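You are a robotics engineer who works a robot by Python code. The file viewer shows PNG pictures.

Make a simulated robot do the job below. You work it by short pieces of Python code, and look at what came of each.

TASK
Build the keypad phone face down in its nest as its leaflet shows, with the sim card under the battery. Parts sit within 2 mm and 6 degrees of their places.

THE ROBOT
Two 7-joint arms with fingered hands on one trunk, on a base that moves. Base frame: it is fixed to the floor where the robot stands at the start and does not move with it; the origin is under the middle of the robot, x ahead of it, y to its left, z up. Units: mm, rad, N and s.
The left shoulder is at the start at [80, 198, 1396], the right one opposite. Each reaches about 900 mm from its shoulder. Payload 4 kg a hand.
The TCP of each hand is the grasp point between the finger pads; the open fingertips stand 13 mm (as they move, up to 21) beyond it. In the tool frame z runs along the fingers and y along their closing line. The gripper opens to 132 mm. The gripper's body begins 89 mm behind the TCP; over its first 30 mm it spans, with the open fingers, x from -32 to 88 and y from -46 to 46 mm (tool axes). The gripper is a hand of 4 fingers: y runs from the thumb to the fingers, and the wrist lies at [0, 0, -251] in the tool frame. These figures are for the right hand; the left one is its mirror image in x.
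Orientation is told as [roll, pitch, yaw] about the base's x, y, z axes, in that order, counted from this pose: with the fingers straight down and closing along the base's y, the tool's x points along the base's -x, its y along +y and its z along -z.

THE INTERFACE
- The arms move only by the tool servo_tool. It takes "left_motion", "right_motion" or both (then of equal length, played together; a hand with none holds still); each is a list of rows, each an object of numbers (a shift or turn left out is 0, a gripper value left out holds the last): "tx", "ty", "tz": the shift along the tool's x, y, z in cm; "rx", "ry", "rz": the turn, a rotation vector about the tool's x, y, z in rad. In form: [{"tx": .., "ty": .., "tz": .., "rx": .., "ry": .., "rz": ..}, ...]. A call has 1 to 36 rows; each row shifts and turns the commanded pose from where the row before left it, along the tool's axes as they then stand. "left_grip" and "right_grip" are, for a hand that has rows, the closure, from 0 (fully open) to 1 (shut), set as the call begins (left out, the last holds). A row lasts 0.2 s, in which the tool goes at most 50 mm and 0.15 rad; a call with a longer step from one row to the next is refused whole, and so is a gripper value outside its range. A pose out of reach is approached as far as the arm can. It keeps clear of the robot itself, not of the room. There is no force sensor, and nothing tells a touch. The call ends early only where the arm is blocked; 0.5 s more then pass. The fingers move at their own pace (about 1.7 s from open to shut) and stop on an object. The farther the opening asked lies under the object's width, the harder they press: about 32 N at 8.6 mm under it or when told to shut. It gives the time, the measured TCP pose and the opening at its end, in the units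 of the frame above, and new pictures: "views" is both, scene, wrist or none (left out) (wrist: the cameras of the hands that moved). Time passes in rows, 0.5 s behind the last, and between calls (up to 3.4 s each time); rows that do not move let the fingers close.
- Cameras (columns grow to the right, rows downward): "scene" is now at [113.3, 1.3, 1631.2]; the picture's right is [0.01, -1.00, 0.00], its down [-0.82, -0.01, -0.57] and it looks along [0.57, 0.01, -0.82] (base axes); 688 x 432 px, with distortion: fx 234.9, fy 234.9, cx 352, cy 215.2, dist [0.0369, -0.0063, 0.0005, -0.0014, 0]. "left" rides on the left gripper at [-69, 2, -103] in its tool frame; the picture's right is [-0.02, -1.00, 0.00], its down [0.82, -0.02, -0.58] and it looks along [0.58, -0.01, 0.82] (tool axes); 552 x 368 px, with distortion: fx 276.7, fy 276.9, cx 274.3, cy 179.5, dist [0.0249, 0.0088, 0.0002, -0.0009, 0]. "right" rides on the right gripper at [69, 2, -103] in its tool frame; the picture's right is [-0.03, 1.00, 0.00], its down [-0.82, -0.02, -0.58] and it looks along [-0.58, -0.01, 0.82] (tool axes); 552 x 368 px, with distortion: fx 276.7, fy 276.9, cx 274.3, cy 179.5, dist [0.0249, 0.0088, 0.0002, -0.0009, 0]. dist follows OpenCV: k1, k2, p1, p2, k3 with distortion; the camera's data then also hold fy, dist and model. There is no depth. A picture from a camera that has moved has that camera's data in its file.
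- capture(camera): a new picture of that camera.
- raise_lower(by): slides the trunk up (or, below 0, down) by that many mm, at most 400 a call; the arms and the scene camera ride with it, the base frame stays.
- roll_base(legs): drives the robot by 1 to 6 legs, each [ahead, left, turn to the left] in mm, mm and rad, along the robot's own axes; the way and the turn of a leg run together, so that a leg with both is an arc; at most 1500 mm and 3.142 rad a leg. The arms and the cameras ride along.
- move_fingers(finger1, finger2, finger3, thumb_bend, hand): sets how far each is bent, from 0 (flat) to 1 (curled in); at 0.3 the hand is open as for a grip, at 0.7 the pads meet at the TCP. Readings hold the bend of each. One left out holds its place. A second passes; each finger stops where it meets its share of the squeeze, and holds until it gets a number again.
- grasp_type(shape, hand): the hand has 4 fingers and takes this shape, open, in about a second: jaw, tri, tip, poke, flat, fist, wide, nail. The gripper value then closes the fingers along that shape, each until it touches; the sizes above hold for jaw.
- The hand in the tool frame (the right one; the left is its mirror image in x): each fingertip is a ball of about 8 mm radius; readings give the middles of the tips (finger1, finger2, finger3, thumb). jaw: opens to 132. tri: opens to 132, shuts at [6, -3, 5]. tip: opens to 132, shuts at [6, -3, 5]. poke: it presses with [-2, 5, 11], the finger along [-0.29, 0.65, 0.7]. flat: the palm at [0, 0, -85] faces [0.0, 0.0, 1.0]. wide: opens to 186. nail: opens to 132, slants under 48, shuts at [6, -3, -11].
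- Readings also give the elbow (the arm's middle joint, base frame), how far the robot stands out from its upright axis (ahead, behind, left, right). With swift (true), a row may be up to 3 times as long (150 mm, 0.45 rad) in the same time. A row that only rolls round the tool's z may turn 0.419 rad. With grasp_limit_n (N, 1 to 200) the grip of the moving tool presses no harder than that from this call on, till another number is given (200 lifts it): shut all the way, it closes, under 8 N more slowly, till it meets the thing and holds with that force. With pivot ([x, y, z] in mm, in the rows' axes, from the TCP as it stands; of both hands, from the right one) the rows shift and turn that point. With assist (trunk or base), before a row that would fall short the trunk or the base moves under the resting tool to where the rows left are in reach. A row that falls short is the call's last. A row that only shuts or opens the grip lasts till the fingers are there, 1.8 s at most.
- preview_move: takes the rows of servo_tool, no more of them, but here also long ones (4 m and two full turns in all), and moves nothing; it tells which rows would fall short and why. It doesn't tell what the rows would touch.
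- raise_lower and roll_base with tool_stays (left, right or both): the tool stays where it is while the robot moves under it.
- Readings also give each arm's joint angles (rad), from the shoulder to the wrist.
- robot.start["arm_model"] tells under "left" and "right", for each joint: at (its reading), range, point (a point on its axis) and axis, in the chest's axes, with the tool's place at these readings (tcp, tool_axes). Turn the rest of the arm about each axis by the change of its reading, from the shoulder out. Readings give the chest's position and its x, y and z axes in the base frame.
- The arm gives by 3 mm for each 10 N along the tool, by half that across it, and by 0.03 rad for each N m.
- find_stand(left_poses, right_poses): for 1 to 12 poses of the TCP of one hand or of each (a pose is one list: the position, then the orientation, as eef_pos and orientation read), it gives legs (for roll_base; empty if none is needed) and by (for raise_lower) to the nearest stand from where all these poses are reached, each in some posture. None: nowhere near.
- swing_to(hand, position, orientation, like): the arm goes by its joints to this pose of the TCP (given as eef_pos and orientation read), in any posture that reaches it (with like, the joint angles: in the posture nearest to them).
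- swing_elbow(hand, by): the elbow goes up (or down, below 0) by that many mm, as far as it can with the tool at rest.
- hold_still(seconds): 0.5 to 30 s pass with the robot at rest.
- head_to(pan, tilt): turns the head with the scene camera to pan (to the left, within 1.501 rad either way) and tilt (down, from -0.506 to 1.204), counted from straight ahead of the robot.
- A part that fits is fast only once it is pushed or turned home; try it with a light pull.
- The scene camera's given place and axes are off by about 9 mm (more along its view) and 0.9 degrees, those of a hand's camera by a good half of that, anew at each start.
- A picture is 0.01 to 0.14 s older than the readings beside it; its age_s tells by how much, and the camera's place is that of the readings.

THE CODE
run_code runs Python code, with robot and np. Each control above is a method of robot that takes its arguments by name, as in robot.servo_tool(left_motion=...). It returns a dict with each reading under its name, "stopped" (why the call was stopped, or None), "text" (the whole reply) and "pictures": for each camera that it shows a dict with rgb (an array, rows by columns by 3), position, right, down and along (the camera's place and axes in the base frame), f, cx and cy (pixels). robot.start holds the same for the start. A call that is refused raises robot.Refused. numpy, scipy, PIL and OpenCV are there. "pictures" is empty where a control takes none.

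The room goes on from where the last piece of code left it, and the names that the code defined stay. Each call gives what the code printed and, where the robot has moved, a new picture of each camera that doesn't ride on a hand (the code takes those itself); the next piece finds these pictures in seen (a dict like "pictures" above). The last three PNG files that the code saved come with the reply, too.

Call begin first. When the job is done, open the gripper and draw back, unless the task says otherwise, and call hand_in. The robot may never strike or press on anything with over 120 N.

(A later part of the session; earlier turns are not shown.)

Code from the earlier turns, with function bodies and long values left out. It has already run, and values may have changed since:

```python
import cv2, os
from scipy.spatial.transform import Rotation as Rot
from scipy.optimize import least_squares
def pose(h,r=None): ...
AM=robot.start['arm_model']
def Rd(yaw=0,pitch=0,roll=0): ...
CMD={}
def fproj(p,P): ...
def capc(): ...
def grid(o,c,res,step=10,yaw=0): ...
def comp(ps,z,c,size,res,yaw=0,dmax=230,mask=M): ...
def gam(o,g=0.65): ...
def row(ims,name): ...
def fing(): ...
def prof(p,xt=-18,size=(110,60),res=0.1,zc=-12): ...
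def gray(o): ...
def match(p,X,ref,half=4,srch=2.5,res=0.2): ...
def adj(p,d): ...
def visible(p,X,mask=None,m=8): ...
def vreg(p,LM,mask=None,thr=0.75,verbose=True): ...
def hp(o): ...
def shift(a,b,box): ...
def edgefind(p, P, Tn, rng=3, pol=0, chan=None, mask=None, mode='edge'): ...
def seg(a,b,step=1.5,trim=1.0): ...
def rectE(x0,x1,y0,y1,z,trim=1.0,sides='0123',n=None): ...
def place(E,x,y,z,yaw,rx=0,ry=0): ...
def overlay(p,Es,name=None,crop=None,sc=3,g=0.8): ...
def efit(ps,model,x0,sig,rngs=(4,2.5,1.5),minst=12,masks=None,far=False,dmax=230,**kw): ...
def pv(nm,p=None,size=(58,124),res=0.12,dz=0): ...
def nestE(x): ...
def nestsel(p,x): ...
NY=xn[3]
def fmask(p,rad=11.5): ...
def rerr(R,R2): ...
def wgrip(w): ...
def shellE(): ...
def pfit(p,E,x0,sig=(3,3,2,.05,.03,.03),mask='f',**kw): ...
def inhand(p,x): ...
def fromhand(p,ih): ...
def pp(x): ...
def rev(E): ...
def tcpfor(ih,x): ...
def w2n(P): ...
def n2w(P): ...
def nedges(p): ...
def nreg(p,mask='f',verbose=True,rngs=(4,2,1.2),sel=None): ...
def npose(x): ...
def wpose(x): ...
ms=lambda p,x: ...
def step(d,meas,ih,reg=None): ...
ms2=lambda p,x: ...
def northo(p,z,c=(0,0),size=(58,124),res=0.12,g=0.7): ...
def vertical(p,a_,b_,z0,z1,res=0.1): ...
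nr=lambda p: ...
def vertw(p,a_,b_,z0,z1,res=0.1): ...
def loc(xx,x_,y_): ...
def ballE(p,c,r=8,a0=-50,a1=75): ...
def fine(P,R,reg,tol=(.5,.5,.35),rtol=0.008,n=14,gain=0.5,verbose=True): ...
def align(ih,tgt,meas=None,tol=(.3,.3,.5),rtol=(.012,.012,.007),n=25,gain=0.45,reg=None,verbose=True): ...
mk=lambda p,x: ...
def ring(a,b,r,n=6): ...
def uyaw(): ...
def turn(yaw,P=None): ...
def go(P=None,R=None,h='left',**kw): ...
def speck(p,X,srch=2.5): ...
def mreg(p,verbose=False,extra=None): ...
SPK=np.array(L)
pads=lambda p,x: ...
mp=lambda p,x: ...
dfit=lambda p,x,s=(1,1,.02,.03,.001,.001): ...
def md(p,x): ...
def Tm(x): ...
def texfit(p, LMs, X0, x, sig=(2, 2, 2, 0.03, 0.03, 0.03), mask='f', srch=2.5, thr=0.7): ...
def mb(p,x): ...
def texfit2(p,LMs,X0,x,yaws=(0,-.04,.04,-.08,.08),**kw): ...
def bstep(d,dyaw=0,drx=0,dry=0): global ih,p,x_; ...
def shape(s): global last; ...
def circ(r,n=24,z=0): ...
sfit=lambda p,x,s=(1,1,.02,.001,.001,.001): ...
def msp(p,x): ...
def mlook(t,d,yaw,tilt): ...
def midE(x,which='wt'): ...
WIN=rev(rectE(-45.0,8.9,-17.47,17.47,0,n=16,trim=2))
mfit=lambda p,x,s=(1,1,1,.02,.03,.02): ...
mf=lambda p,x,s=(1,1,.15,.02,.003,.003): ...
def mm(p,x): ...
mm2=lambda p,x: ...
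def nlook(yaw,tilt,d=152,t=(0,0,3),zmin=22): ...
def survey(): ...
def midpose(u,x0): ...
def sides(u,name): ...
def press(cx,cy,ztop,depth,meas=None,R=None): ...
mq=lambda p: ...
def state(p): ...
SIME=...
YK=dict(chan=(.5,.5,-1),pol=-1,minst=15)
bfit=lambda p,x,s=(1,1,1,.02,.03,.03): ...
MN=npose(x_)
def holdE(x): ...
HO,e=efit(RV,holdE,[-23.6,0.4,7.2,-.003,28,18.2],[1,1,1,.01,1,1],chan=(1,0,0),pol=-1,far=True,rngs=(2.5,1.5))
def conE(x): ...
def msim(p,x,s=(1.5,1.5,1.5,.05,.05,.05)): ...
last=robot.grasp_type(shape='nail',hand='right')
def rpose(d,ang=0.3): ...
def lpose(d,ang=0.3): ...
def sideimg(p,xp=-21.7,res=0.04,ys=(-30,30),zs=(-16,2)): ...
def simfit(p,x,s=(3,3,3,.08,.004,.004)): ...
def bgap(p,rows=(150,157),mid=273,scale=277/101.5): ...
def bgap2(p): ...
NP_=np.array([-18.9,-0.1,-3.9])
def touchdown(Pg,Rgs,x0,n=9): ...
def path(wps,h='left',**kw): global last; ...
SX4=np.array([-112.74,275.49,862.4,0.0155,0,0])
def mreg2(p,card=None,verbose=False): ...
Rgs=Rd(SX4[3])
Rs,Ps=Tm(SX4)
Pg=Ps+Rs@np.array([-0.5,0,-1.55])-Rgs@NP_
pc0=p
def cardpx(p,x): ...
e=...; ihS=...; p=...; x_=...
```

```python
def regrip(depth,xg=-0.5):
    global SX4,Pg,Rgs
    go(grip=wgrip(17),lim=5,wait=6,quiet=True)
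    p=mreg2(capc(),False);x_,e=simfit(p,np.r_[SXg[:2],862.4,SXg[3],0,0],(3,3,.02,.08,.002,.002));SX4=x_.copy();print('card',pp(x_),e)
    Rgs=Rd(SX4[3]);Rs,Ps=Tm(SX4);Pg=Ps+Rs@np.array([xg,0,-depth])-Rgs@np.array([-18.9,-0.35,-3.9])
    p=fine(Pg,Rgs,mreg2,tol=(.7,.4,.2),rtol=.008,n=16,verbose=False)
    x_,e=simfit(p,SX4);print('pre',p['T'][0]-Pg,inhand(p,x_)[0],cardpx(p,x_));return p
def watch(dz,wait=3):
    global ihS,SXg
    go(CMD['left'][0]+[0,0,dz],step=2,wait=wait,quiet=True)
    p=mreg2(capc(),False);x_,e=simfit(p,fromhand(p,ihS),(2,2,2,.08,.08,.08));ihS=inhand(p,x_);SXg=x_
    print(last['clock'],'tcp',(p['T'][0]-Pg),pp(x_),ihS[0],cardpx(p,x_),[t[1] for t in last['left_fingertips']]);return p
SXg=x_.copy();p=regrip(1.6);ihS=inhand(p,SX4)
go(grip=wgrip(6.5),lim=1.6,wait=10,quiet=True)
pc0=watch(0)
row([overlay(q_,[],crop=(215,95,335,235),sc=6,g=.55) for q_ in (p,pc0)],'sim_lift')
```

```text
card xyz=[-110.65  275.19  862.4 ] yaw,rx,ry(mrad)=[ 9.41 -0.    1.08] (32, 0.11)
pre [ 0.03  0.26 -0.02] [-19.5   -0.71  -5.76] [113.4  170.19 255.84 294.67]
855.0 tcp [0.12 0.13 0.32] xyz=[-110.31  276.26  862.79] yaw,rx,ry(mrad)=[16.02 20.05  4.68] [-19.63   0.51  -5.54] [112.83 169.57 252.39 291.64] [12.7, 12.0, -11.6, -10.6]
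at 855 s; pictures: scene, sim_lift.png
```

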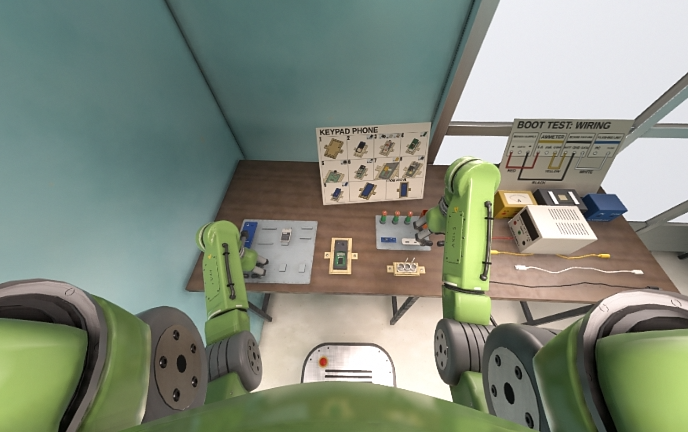

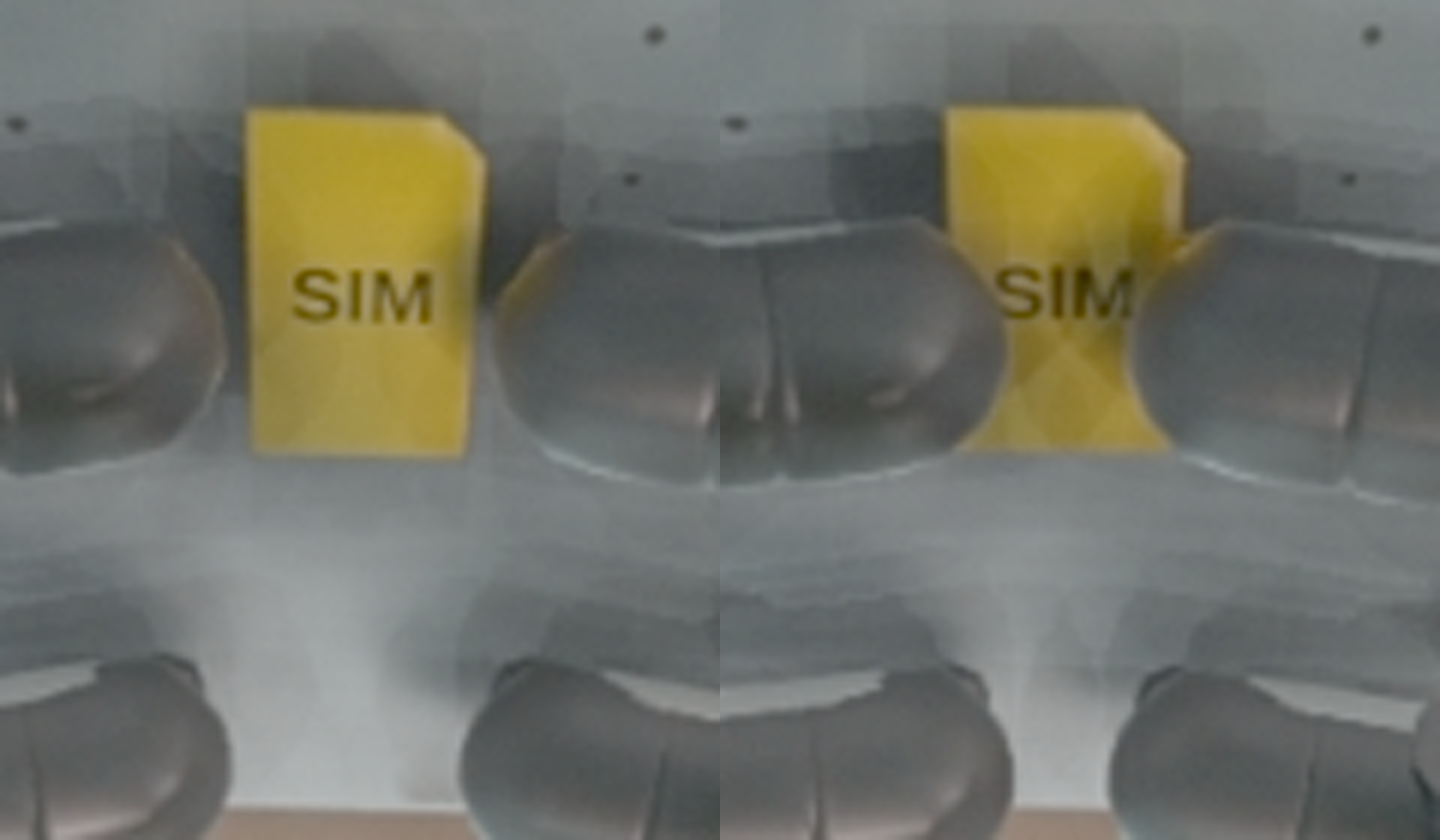

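```python
for dz,w in ((1.5,3),(1,3),(1,3),(0,10),(0,10)): p=watch(dz,w)
row([overlay(q_,[],crop=(215,95,335,235),sc=6,g=.55) for q_ in (pc0,p)],'sim_lift')
```

```text
856.2 tcp [-0.18 -0.15  1.08] xyz=[-110.65  276.01  863.45] yaw,rx,ry(mrad)=[15.07 21.32 -2.56] [-19.61   0.51  -5.41] [112.81 169.34 252.46 291.66] [12.7, 12.0, -11.6, -10.6]
857.0 tcp [0.05 0.01 2.39] xyz=[-110.42  276.14  864.7 ] yaw,rx,ry(mrad)=[14.55 26.42  1.32] [-19.6    0.5   -5.38] [112.78 169.37 252.47 291.66] [12.7, 12.0, -11.6, -10.6]
857.9 tcp [-0.48 -0.6   3.32] xyz=[-110.92  275.52  865.65] yaw,rx,ry(mrad)=[13.46 24.63  0.14] [-19.62   0.5   -5.41] [112.77 169.34 252.49 291.69] [12.7, 12.0, -11.6, -10.6]
860.2 tcp [-0.62 -0.6   3.33] xyz=[-111.12  275.54  865.54] yaw,rx,ry(mrad)=[12.6  23.52  0.74] [-19.57   0.51  -5.28] [112.77 169.29 252.5  291.65] [12.7, 12.0, -11.6, -10.6]
862.5 tcp [-0.4  -0.59  3.19] xyz=[-110.85  275.55  865.5 ] yaw,rx,ry(mrad)=[13.08 22.56 -0.89] [-19.62   0.51  -5.39] [112.78 169.3  252.47 291.68] [12.7, 12.0, -11.6, -10.6]
at 863 s; pictures: scene, sim_lift.png
```

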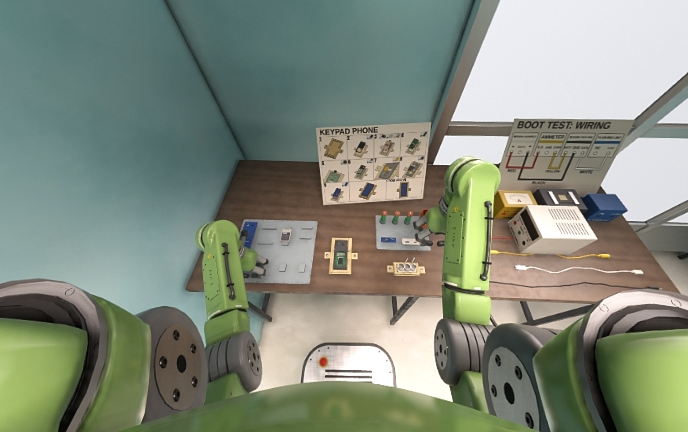

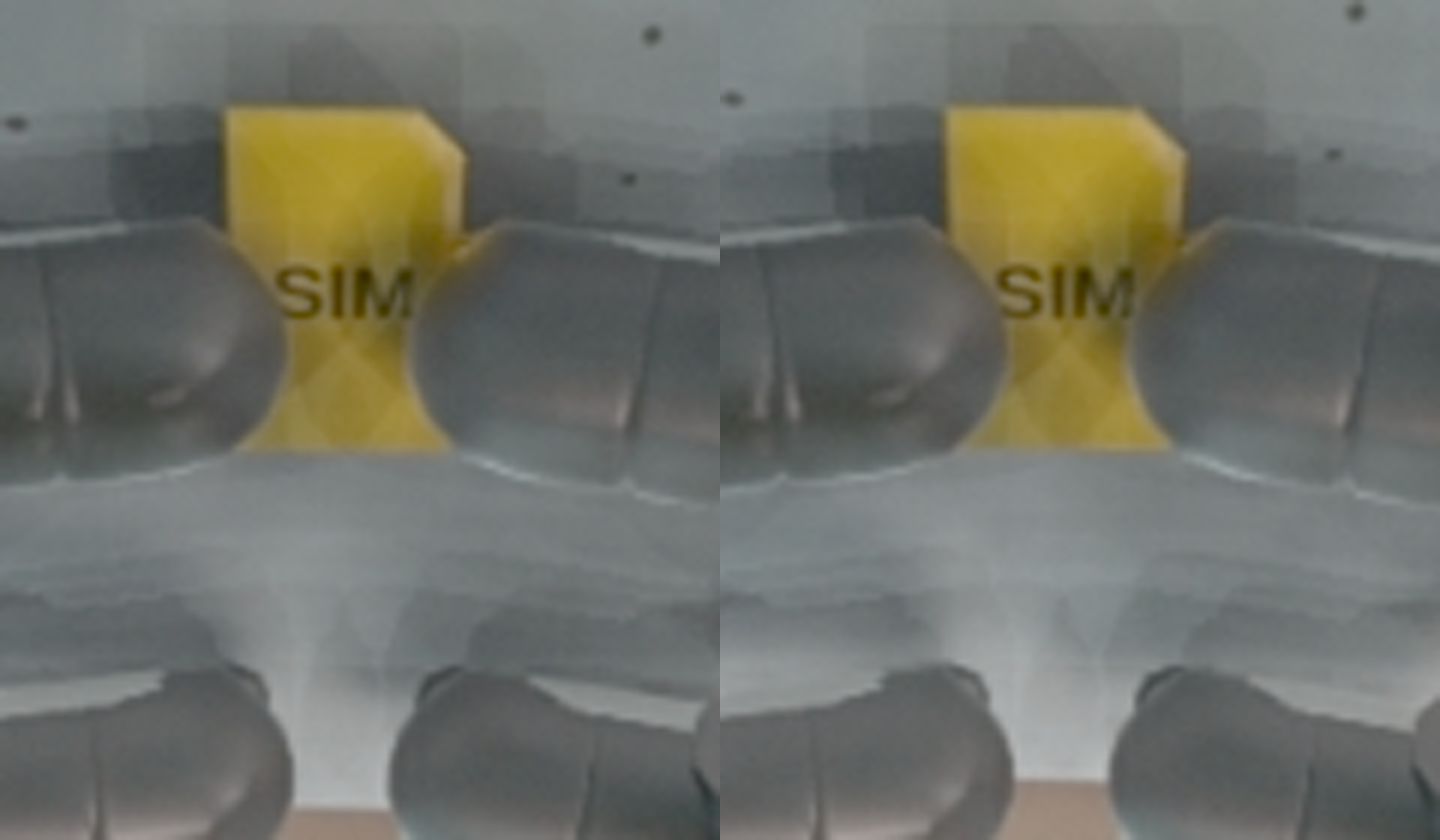

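```python
IHS=ihS;PXS=cardpx(p,SXg)
go(CMD['left'][0]+[8,0,26],step=8,wait=1,quiet=True)
STG=np.array([-23.98,0.53,13.6,-0.001,0,0])
ih_flat=(IHS[0],IHS[1])
Pt,Rt=tcpfor(ih_flat,wpose(STG));Rt=Rd(NY-0.001+(np.arctan2(-p['T'][1][0,1],p['T'][1][1,1])-SXg[3]));Pt=wpose(STG)[:3]-Rt@IHS[0];print(Pt,Rt)
go(np.r_[Pt[:2],Pt[2]+22],Rt,step=22,wait=2,quiet=True)
go(Pt+[0,0,12],step=5,wait=2,quiet=True)
p=nreg(capc());x_=fromhand(p,IHS);print(pp(npose(x_)),cardpx(p,x_),PXS)
overlay(p,[place(SIME,*x_),holdE(HO),p['nE'],place(WIN,*wpose(MN))],'full',sc=2)
overlay(p,[holdE(HO),place(WIN,*wpose(MN))],'sim_lift',crop=(190,10,360,180),sc=6)
```

```text
[-106.44  -23.81  867.3 ] [[-1.    0.01  0.  ]
 [ 0.01  1.    0.  ]
 [ 0.    0.   -1.  ]]
STOPPED stopped in row 3 (left hand): the arm was blocked (arm near the robot's body); the commanded pose is now the measured one
clock: 865.1
left_eef_pos: [606.5, 149.7, 885.7]
left_orientation: [-0.004, -0.001, -0.275]
left_width: 8.0
left_shape: nail
left_bend: [0.73, 0.73, 0.73, 0.59]
left_fingertips: [[-18.9, 12.7, -11.1], [18.3, 12.0, -11.8], [18.3, -11.6, -10.8], [-19.4, -10.6, -11.1]]
left_joint angles: [0.361, -0.707, 1.349, 1.042, 0.705, -2.073, 1.922]
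left_elbow: [299.1, 127.0, 1139.9]
right_eef_pos: [478.4, -382.2, 1050.2]
right_orientation: [-0.002, -0.005, -0.286]
right_width: 10.6
right_shape: nail
right_bend: [0.72, 0.72, 0.72, 0.57]
right_fingertips: [[18.7, 13.1, -11.6], [-18.0, 12.7, -11.1], [-17.6, -
STOPPED stopped in row 6 (left hand): the arm was blocked (arm near the robot's body); the commanded pose is now the measured one
clock: 866.6
left_eef_pos: [601.8, 129.8, 885.6]
left_orientation: [-0.002, -0.001, -0.275]
left_width: 8.0
left_shape: nail
left_bend: [0.73, 0.73, 0.73, 0.59]
left_fingertips: [[-18.9, 12.7, -11.1], [18.3, 12.0, -11.8], [18.3, -11.6, -10.8], [-19.4, -10.6, -11.1]]
left_joint angles: [0.304, -0.744, 1.375, 1.03, 0.686, -2.039, 1.96]
left_elbow: [290.4, 122.6, 1146.1]
right_eef_pos: [478.3, -382.4, 1050.3]
right_orientation: [0.0, -0.005, -0.286]
right_width: 10.6
right_shape: nail
right_bend: [0.72, 0.72, 0.72, 0.57]
right_fingertips: [[18.7, 13.1, -11.6], [-18.0, 12.7, -11.1], [-17.6, -13.3,
nreg 0 [0. 0. 0. 0. 0. 0.] nan sd [0.7 0.7 0.7]
xyz=[-40.42 258.44  31.58] yaw,rx,ry(mrad)=[19.69 23.12 -3.41] [112.6  169.08 252.84 291.07] [112.78 169.3  252.47 291.68]
at 867 s; pictures: scene, full.png, sim_lift.png
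```

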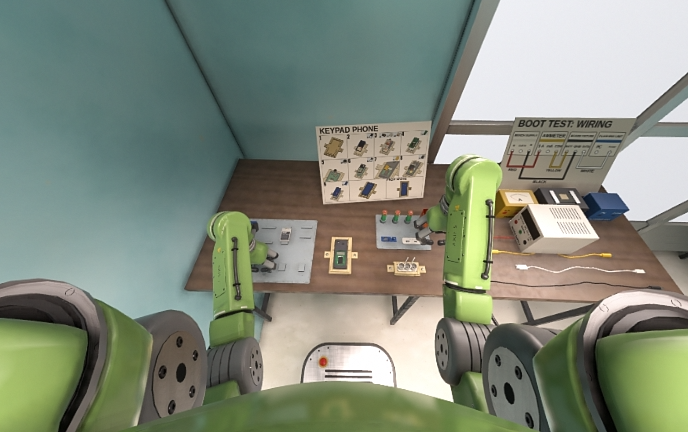

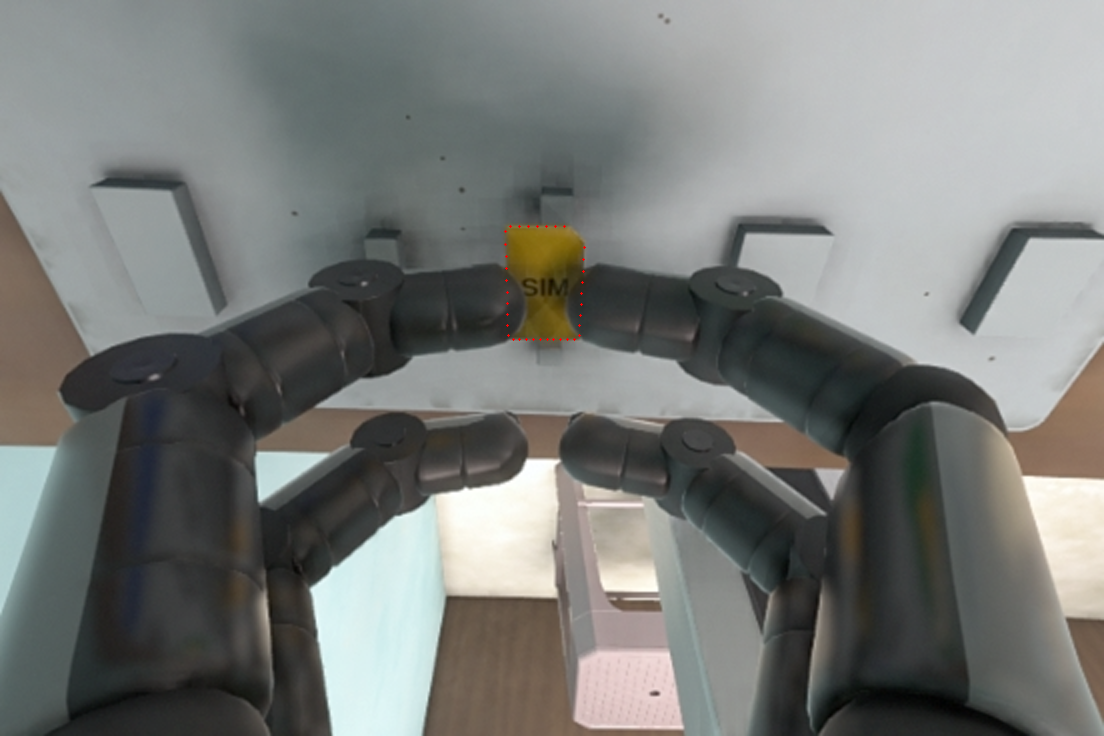

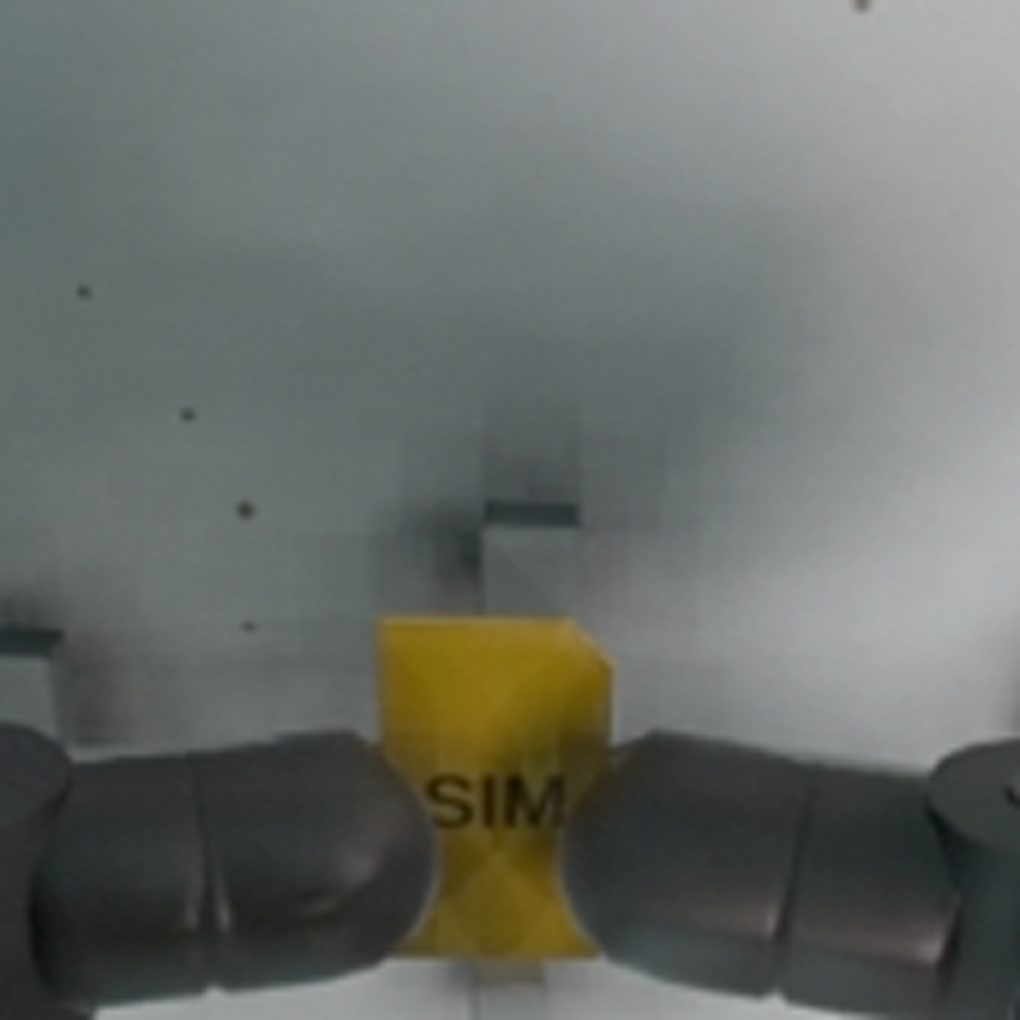

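```python
print(last['left_elbow'],last.get('chest'),[k for k in last.keys()])
last=robot.swing_elbow(hand='left',by=-30);print(last['stopped'],last['left_elbow'],last['left_joint angles'],pose('left')[0],CMD['left'][0])
print(last['text'][-600:])
print(AM.keys() if hasattr(AM,'keys') else AM)
```

```text
[290.4, 122.6, 1146.1] None ['stopped', 'text', 'clock', 'left_eef_pos', 'left_orientation', 'left_width', 'left_shape', 'left_bend', 'left_fingertips', 'left_joint angles', 'left_elbow', 'right_eef_pos', 'right_orientation', 'right_width', 'right_shape', 'right_bend', 'right_fingertips', 'right_joint angles', 'right_elbow', "left joints allow a turn about the tool's z of", 'trunk travel left (down, up)', 'robot x, y, heading', 'stands out', 'chest position', 'chest axes', 'head pan, tilt', 'stopped in row 6 (left hand)', 'pictures']
None [292.3, 124.0, 1120.0] [0.304, -0.649, 1.183, 1.211, 0.757, -2.164, 2.03] [-120.53  235.36  885.2 ] [-120.48  235.17  885.6 ]
0.002, -0.005, -0.286]
right_width: 10.6
right_shape: nail
right_bend: [0.72, 0.72, 0.72, 0.57]
right_fingertips: [[18.7, 13.1, -11.6], [-18.0, 12.7, -11.1], [-17.6, -13.3, -11.1], [17.7, -14.2, -11.2]]
right_joint angles: [0.108, -0.712, 1.681, 1.101, 1.829, 2.88, 0.15]
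right_elbow: [211.8, -274.2, 1185.8]
trunk travel left (down, up): [-793.0, 47.0]
robot x, y, heading: [142.4, -42.3, -0.282]
stands out: [483.0, 275.0, 359.0, 300.0]
chest position: [145.8, -43.0, 1379.5]
chest axes: [[0.9596, -0.2813, -0.0013], [0.2813, 0.9596, -0.0001], [0.0013, -0.0002, 1.0]]
head pan, tilt: [0.014, 0.969]
dict_keys(['left', 'right'])
at 868 s; pictures: scene
```

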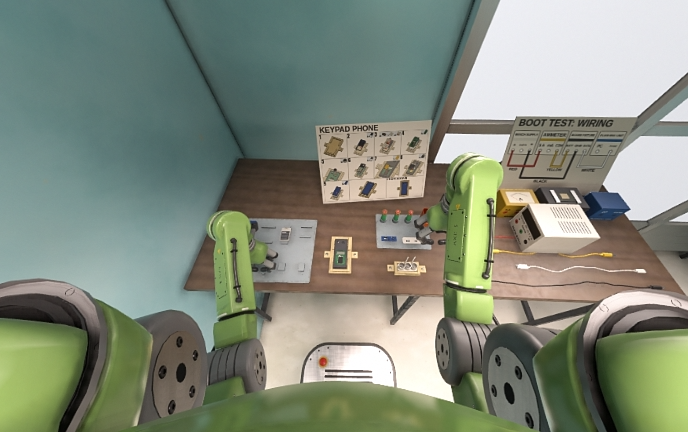

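```python
def elbow(by):
    global last
    last=robot.swing_elbow(hand='left',by=by);print('elb',last['stopped'],last['left_elbow'],last['left_joint angles'],pose('left')[0]-CMD['left'][0])
elbow(-40)
for v in (170,100,40,Pt[1]):
    go([Pt[0],v,Pt[2]+22],Rt,step=22,wait=0,quiet=True);print(last['left_joint angles'],last['left_elbow'])
    if last['stopped']: break
    if last['left_joint angles'][1]<-0.5: elbow(-25)
p=capc();print(cardpx(p,fromhand(p,IHS)),PXS)
```

```text
elb None [295.5, 124.9, 1084.0] [0.304, -0.438, 0.78, 1.529, 0.897, -2.375, 2.169] [ 0.12 -0.07 -0.1 ]
[0.091, -0.475, 0.846, 1.478, 0.857, -2.334, 2.33] [295.2, 118.8, 1090.7]
[-0.12, -0.51, 0.908, 1.414, 0.822, -2.272, 2.503] [291.0, 119.1, 1103.4]
elb None [295.4, 116.9, 1077.4] [-0.122, -0.414, 0.737, 1.569, 0.918, -2.414, 2.599] [-1.51  0.53 -1.1 ]
[-0.298, -0.398, 0.787, 1.477, 0.883, -2.368, 2.744] [306.2, 106.5, 1088.4]
[-0.473, -0.342, 0.819, 1.353, 0.836, -2.3, 2.873] [317.3, 88.5, 1098.4]
[112.28 168.68 252.59 291.66] [112.78 169.3  252.47 291.68]
at 875 s; pictures: scene
```

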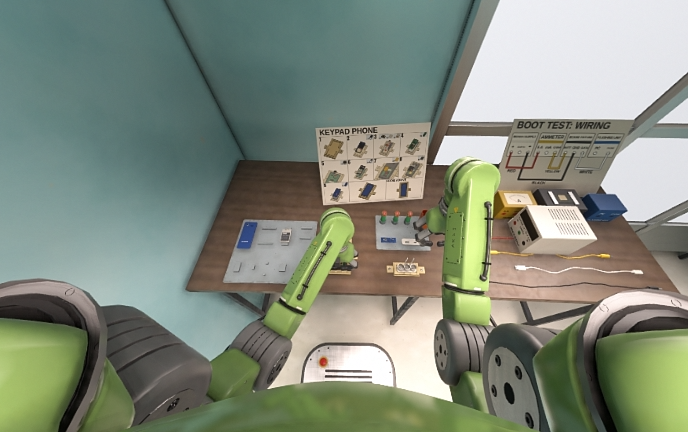

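```python
print(AM['left']['range'],last["left joints allow a turn about the tool's z of"])
elbow(18)
go(Pt+[0,0,10],Rt,step=5,wait=2,quiet=True)
p=nreg(capc());x_,e=simfit(p,fromhand(p,IHS),(2,2,.02,.08,.002,.002));IHS=inhand(p,x_);print(pp(npose(x_)),e,cardpx(p,x_),PXS,last['left_joint angles'])
overlay(p,[place(SIME,*x_),holdE(HO),p['nE'],place(WIN,*wpose(MN))],'full',sc=2)
overlay(p,[holdE(HO),place(WIN,*wpose(MN))],'sim_lift',crop=(190,10,360,180),sc=6)
```

```text
[[-1.8675, 1.8675], [-1.15192, 2.16421], [-0.45379, 1.65806], [0.03491, 2.56563], [-2.86234, 2.86234], [-2.86234, 2.86234], [-3.00197, 3.00197]] [5.934, -0.175]
elb None [312.9, 90.5, 1108.8] [-0.471, -0.358, 0.84, 1.307, 0.799, -2.239, 2.829] [-2.46  0.91  0.1 ]
nreg 59 [-0.18  0.75  0.03  0.16 -0.14 -0.38] 0.08 sd [0.13 0.14 0.06]
xyz=[-25.87   0.67  23.32] yaw,rx,ry(mrad)=[ 7.32 26.4  -2.21] (19, 0.18) [112.16 169.46 252.46 291.94] [112.78 169.3  252.47 291.68] [-0.471, -0.342, 0.805, 1.297, 0.768, -2.189, 2.8]
at 877 s; pictures: scene, full.png, sim_lift.png
```

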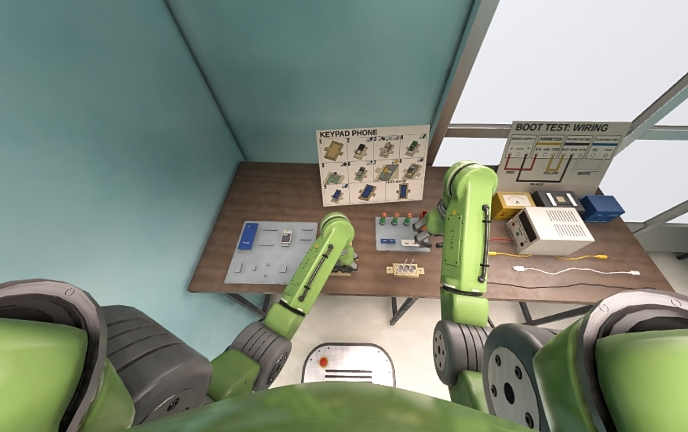

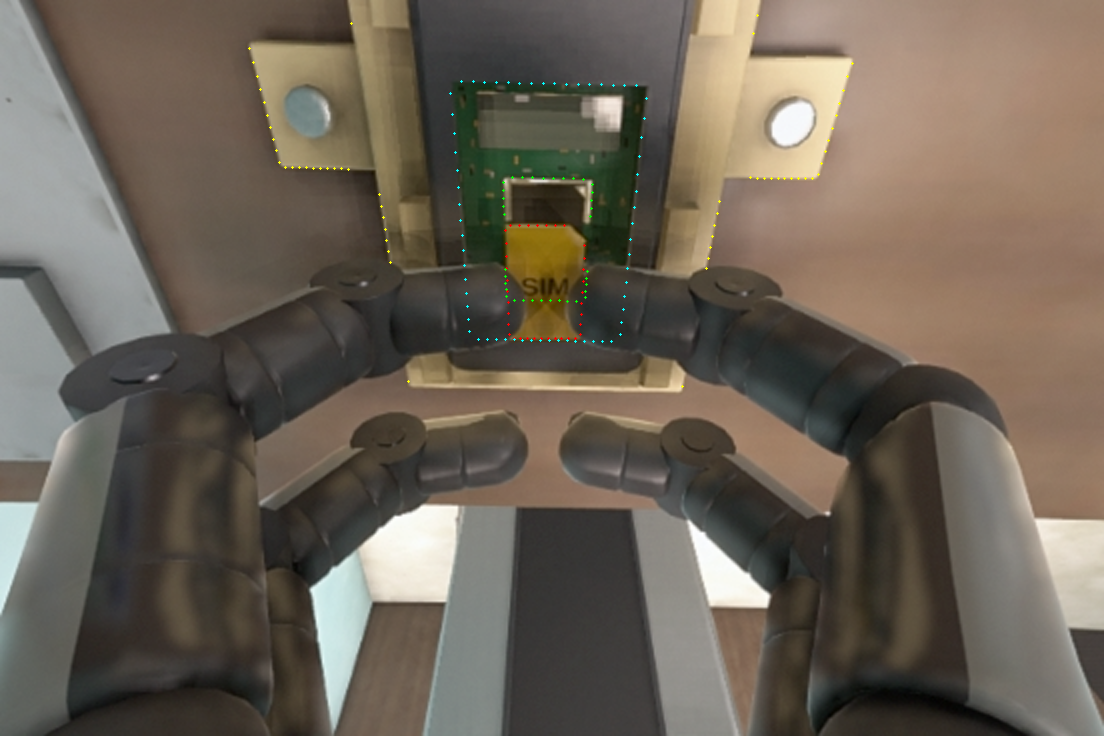

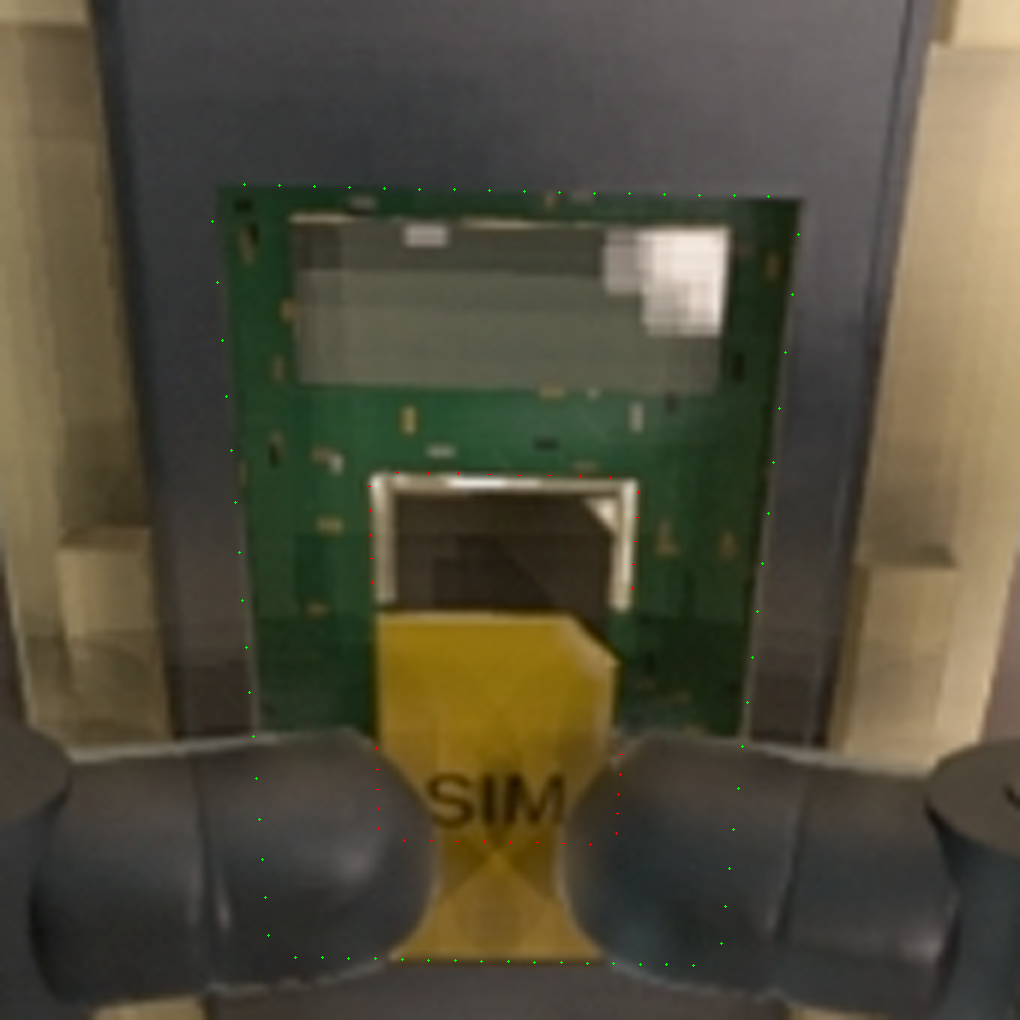

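```python
IHS=(np.array([-19.62,0.51,-5.39])+[-0.05,0,0.07],ihS[1])
def cmask(p,x):
    m=fmask(p,9.5);cv2.fillConvexPoly(m,np.round(fproj(p,place(np.array([[a,b,0,0,0,0] for a,b in((13.2,7.9),(13.2,-7.9),(-13.2,-7.9),(-13.2,7.9))],float),*x)[:,:3])).astype(np.int32),0);return m
def holdchk(p,x):
    h_,e=efit([p],holdE,HO,(1,1,.001,.03,.001,.001),rngs=(2,1.5,1.2),masks=cmask(p,x),pol=-1,minst=10);return h_[[0,1,3]],e
msS=lambda p,x:simfit(p,x,(.5,.5,.01,.03,.002,.002))[0]
p=nreg(capc());print(holdchk(p,fromhand(p,IHS)))
rx0=npose(fromhand(p,IHS))[4]
TG=np.array([-23.98,0.53,17.5,-0.001,0.024,0])
p,x_,ok=align(IHS,TG,msS,tol=(.4,.4,.6),rtol=(.008,.008,.006),n=12)
print(holdchk(p,x_),p['sd'],inhand(p,x_)[0],Rot.from_matrix(p['T'][1]@Rd(NY).T).as_rotvec()*1000)
overlay(p,[holdE(HO),place(SIME,*x_)],'sim_lift',crop=(205,50,345,190),sc=7,g=.6)
```

```text
nreg 59 [-0.18  0.75  0.03  0.17 -0.14 -0.38] 0.08 sd [0.13 0.14 0.06]
(array([-24.11,   0.57,  -0.  ]), (18, 0.11))
  al 0 xyz=[-25.91   0.68  23.25] yaw,rx,ry(mrad)=[ 6.73 26.43 -2.25] cmdz 18.2 tcpz 17.9
  al 1 xyz=[-24.77   0.4   18.35] yaw,rx,ry(mrad)=[ 7.83 27.16 -2.63] cmdz 13.0 tcpz 13.0
  al 2 xyz=[-23.93   0.98  17.97] yaw,rx,ry(mrad)=[ 5.64 25.23 -4.31] cmdz 12.6 tcpz 12.5
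  al 3 xyz=[-22.69   0.23  17.2 ] yaw,rx,ry(mrad)=[-2.07 26.56 -1.8 ] cmdz 12.4 tcpz 11.8
  al 4 xyz=[-23.9    0.99  17.51] yaw,rx,ry(mrad)=[-0.88 26.98 -1.52] cmdz 12.4 tcpz 12.1
  al 5 xyz=[-23.67   0.94  17.54] yaw,rx,ry(mrad)=[-1.11 26.7  -1.42] cmdz 12.4 tcpz 12.2
  al 6 xyz=[-23.78  -0.58  17.01] yaw,rx,ry(mrad)=[-7.68 26.02 -2.4 ] cmdz 12.4 tcpz 11.6
  al 7 xyz=[-23.97   0.35  17.58] yaw,rx,ry(mrad)=[-0.29 26.43 -2.  ] cmdz 12.7 tcpz 12.2
  al 8 xyz=[-23.95   0.44  17.68] yaw,rx,ry(mrad)=[-0.61 26.39 -2.13] cmdz 12.7 tcpz 12.3
(array([-24.1 ,   0.55,  -0.02]), (17, 0.11)) [0.12 0.13 0.06] [-19.82   0.43  -5.32] [  1.52  -3.   -10.65]
at 881 s; pictures: scene, sim_lift.png
```

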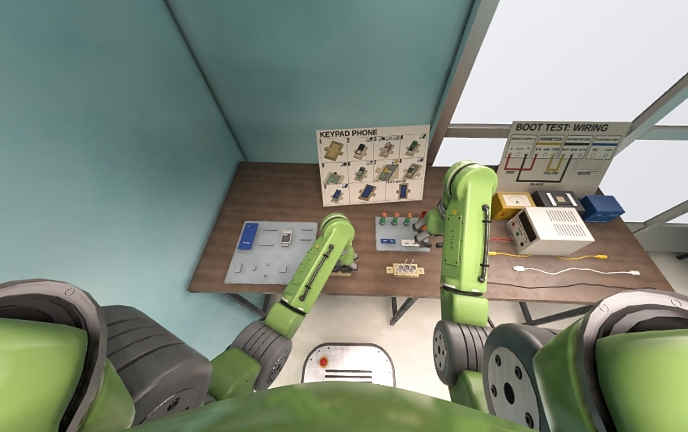

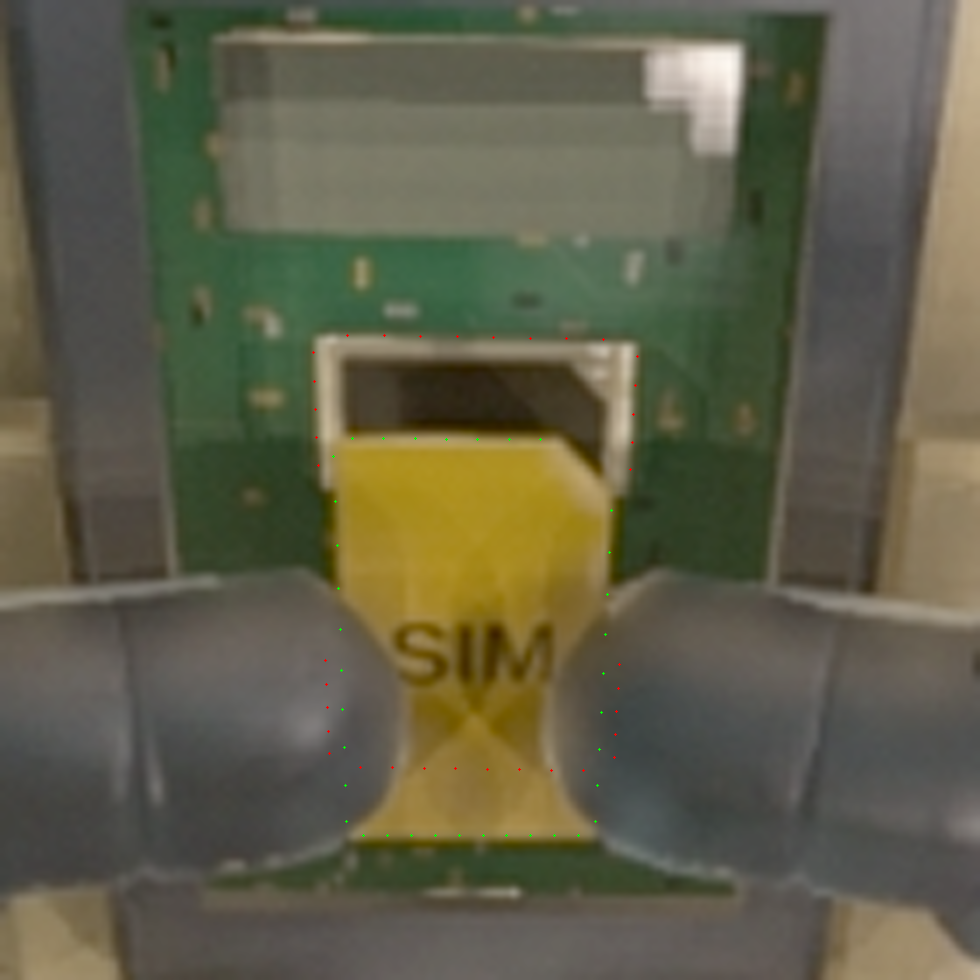

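```python
TG=np.array([-24.02,0.54,15,-0.002,0.025,0])
go(CMD['left'][0]-[0,0,2.6],step=1.5,wait=1,quiet=True)
p,x_,ok=align(IHS,TG,msS,tol=(.5,.5,.6),rtol=(.008,.008,.008),n=8)
TG[2]=13.4
p,x_,ok=align(IHS,TG,msS,tol=(.17,.17,.45),rtol=(.01,.01,.008),n=30,gain=.35)
print(ok,holdchk(p,x_),p['sd'],inhand(p,x_)[0],Rot.from_matrix(p['T'][1]@Rd(NY).T).as_rotvec()*1000)
overlay(p,[holdE(HO),place(SIME,*x_)],'sim_lift',crop=(205,50,345,190),sc=7,g=.6)
```

```text
al 0 xyz=[-24.12  -0.76  14.42] yaw,rx,ry(mrad)=[-4.27 25.76 -1.4 ] cmdz 10.1 tcpz 9.1
  al 1 xyz=[-24.17  -0.57  14.47] yaw,rx,ry(mrad)=[-7.94 25.93 -1.63] cmdz 10.3 tcpz 9.1
  al 2 xyz=[-23.4    0.98  14.38] yaw,rx,ry(mrad)=[ 0.44 25.62 -1.47] cmdz 10.6 tcpz 9.0
  al 3 xyz=[-24.38   1.36  14.74] yaw,rx,ry(mrad)=[ 1.01 26.79 -2.5 ] cmdz 10.8 tcpz 9.3
  al 4 xyz=[-24.32   1.34  14.8 ] yaw,rx,ry(mrad)=[ 0.45 26.79 -2.41] cmdz 10.8 tcpz 9.4
  al 5 xyz=[-24.5    0.98  14.25] yaw,rx,ry(mrad)=[ 2.2  26.19 -2.25] cmdz 10.8 tcpz 8.9
  al 6 xyz=[-24.52   0.58  15.77] yaw,rx,ry(mrad)=[ 2.88 26.41 -2.5 ] cmdz 11.2 tcpz 10.4
  al 7 xyz=[-23.61   0.23  15.23] yaw,rx,ry(mrad)=[-4.62 26.   -1.02] cmdz 10.8 tcpz 9.9
  not converged
  al 0 xyz=[-23.69   0.26  15.27] yaw,rx,ry(mrad)=[-4.87 25.97 -1.23] cmdz 10.8 tcpz 9.9
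  al 1 xyz=[-23.73   0.8   13.86] yaw,rx,ry(mrad)=[ 1.1  25.31 -2.  ] cmdz 9.1 tcpz 8.5
  al 2 xyz=[-23.78   0.57  13.77] yaw,rx,ry(mrad)=[ 2.18 25.37 -2.44] cmdz 9.0 tcpz 8.4
  al 3 xyz=[-23.     0.2   13.74] yaw,rx,ry(mrad)=[-1.32 24.61 -2.66] cmdz 8.9 tcpz 8.4
  al 4 xyz=[-24.16   0.75  14.12] yaw,rx,ry(mrad)=[ 2.26 26.1  -1.14] cmdz 8.7 tcpz 8.8
  al 5 xyz=[-25.24   0.35  13.87] yaw,rx,ry(mrad)=[ 1.89 24.68 -2.73] cmdz 8.5 tcpz 8.5
  al 6 xyz=[-25.24   0.39  13.83] yaw,rx,ry(mrad)=[-0.12 24.61 -2.57] cmdz 8.3 tcpz 8.4
  al 7 xyz=[-23.69   0.64  13.7 ] yaw,rx,ry(mrad)=[ 0.74 25.15 -3.7 ] cmdz 8.2 tcpz 8.3
  al 8 xyz=[-23.7    0.26  13.41] yaw,rx,ry(mrad)=[-6.53 24.8  -5.47] cmdz 8.1 tcpz 8.0
  al 9 xyz=[-24.61   0.6   13.5 ] yaw,rx,ry(mrad)=[-0.46 26.01 -3.99] cmdz 8.1 tcpz 8.1
  al 10 xyz=[-24.63   0.59  13.5 ] yaw,rx,ry(mrad)=[-0.94 26.22 -3.32] cmdz 8.1 tcpz 8.1
  al 11 xyz=[-23.89   1.04  13.5 ] yaw,rx,ry(mrad)=[-0.08 25.97 -3.33] cmdz 8.1 tcpz 8.1
  al 12 xyz=[-22.97   0.77  13.54] yaw,rx,ry(mrad)=[-2.46 25.31 -2.44] cmdz 8.1 tcpz 8.2
  al 13 xyz=[-23.03   0.63  13.55] yaw,rx,ry(mrad)=[-1.77 25.21 -2.33] cmdz 8.1 tcpz 8.2
  al 14 xyz=[-23.03   0.63  13.55] yaw,rx,ry(mrad)=[-2.26 25.23 -2.2 ] cmdz 8.1 tcpz 8.2
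  al 15 xyz=[-24.08   0.96  13.56] yaw,rx,ry(mrad)=[ 1.67 25.   -2.67] cmdz 8.1 tcpz 8.2
  al 16 xyz=[-24.08   0.99  13.55] yaw,rx,ry(mrad)=[-0.31 25.41 -2.36] cmdz 8.1 tcpz 8.2
  al 17 xyz=[-24.15   0.8   13.54] yaw,rx,ry(mrad)=[-1.2  25.66 -2.21] cmdz 8.1 tcpz 8.2
  al 18 xyz=[-24.27   0.54  13.53] yaw,rx,ry(mrad)=[-2.58 25.18 -2.31] cmdz 8.1 tcpz 8.1
  al 19 xyz=[-24.35   0.28  13.52] yaw,rx,ry(mrad)=[-2.97 26.51 -3.2 ] cmdz 8.1 tcpz 8.1
  al 20 xyz=[-23.66  -0.08  13.47] yaw,rx,ry(mrad)=[-1.47 25.86 -4.79] cmdz 8.1 tcpz 8.0
  al 21 xyz=[-23.65  -0.11  13.46] yaw,rx,ry(mrad)=[-0.72 25.9  -5.01] cmdz 8.1 tcpz 8.0
  al 22 xyz=[-23.53  -0.11  13.1 ] yaw,rx,ry(mrad)=[-3.81 26.05 -6.67] cmdz 8.1 tcpz 7.6
  al 23 xyz=[-24.85   1.1   12.86] yaw,rx,ry(mrad)=[13.86 26.63 -5.09] cmdz 8.2 tcpz 7.4
  al 24 xyz=[-25.03   1.24  13.33] yaw,rx,ry(mrad)=[ 5.21 27.6  -1.21] cmdz 8.4 tcpz 8.0
  al 25 xyz=[-24.1    1.04  13.73] yaw,rx,ry(mrad)=[ 6.66 26.48 -2.46] cmdz 8.4 tcpz 8.4
  al 26 xyz=[-24.1    0.71  13.21] yaw,rx,ry(mrad)=[ 0.86 26.59 -2.62] cmdz 8.2 tcpz 7.8
  al 27 xyz=[-24.05   0.65  13.25] yaw,rx,ry(mrad)=[-0.4  26.35 -2.61] cmdz 8.2 tcpz 7.9
True (array([-24.22,   0.26,  -0.02]), (15, 0.15)) [0.12 0.13 0.06] [-19.72   0.49  -5.32] [  1.43  -3.2  -19.71]
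at 903 s; pictures: scene, sim_lift.png
```

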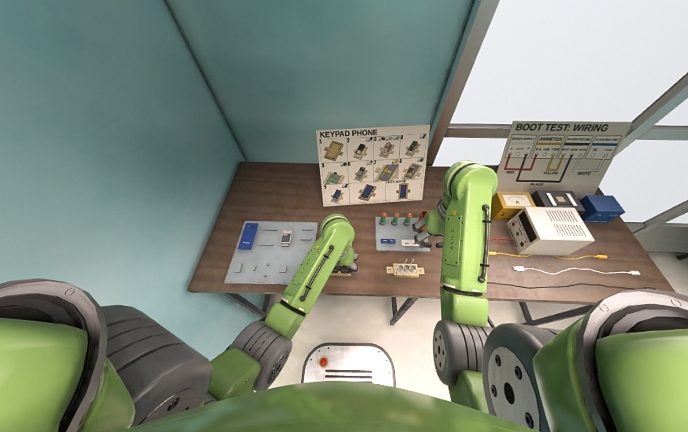

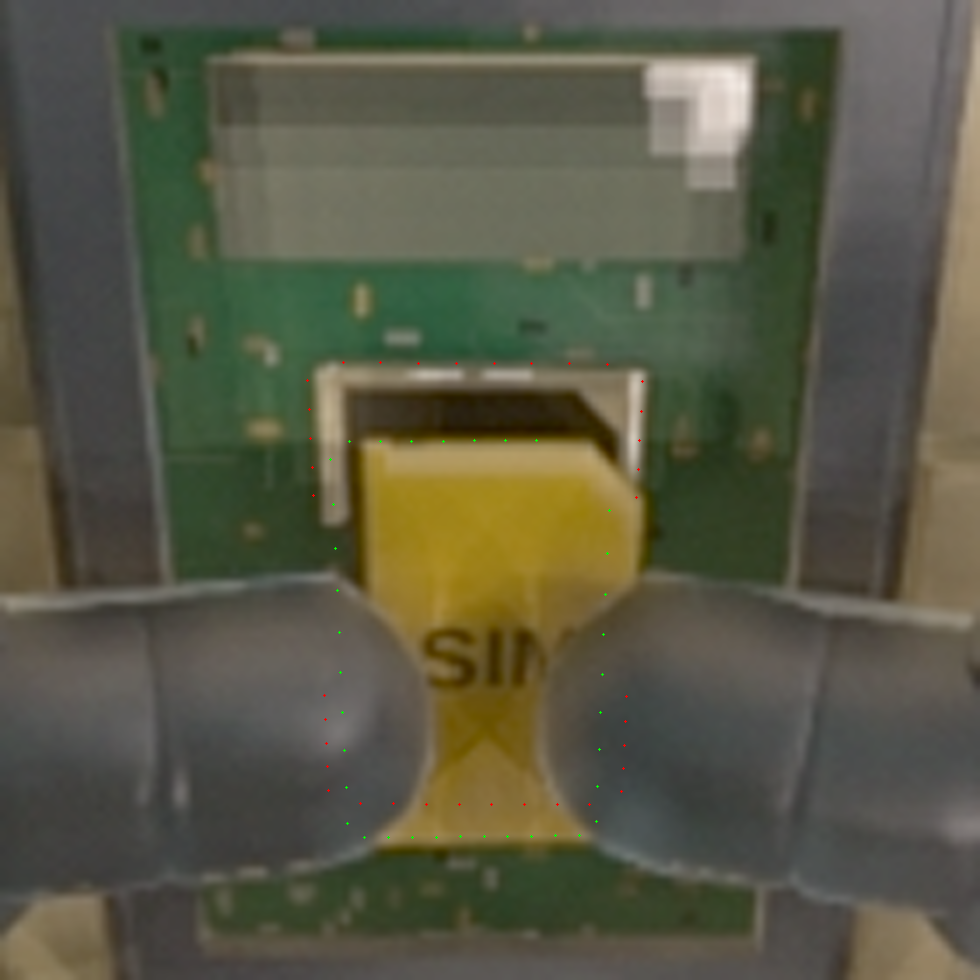

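```python
p=nreg(capc());x0_=fromhand(p,IHS)+[0,-1.7,0,0,0,0]
for s in ((1,1,.01,.05,.002,.002),(2,2,2,.05,.2,.1)):
    x_,e=pfit(p,SIME,x0_,sig=s,rngs=(3,2,1.2),**YK);print(pp(npose(x_)),e,inhand(p,x_)[0])
print(last['left_fingertips'],w2n(p['T'][0]))
y_,e=mf(p,wpose(MN));print('frame',pp(npose(y_)),e)
overlay(p,[place(SIME,*x_)],'sim_lift',crop=(205,50,345,190),sc=7,g=.6)
overlay(p,[],'full',sc=2,g=.6)
```

```text
nreg 60 [-0.71 -0.01 -0.66  0.05 -0.22 -0.45] 0.06 sd [0.12 0.13 0.06]
xyz=[-24.01  -1.19  13.25] yaw,rx,ry(mrad)=[ 5.44 26.33 -2.96] (14, 0.12) [-19.8   -1.34  -5.32]
xyz=[-23.78  -1.13  14.18] yaw,rx,ry(mrad)=[-4.56 47.92 26.95] (18, 0.05) [-20.03  -1.28  -6.25]
[[-17.6, 10.7, -11.1], [18.3, 12.0, -11.8], [18.3, -11.6, -10.8], [-19.4, -10.6, -11.1]] [-43.76   0.55   7.87]
frame xyz=[-0.17  0.32 13.55] yaw,rx,ry(mrad)=[ 3.66 -3.59 -1.13] (52, 0.13)
at 903 s; pictures: sim_lift.png, full.png
```

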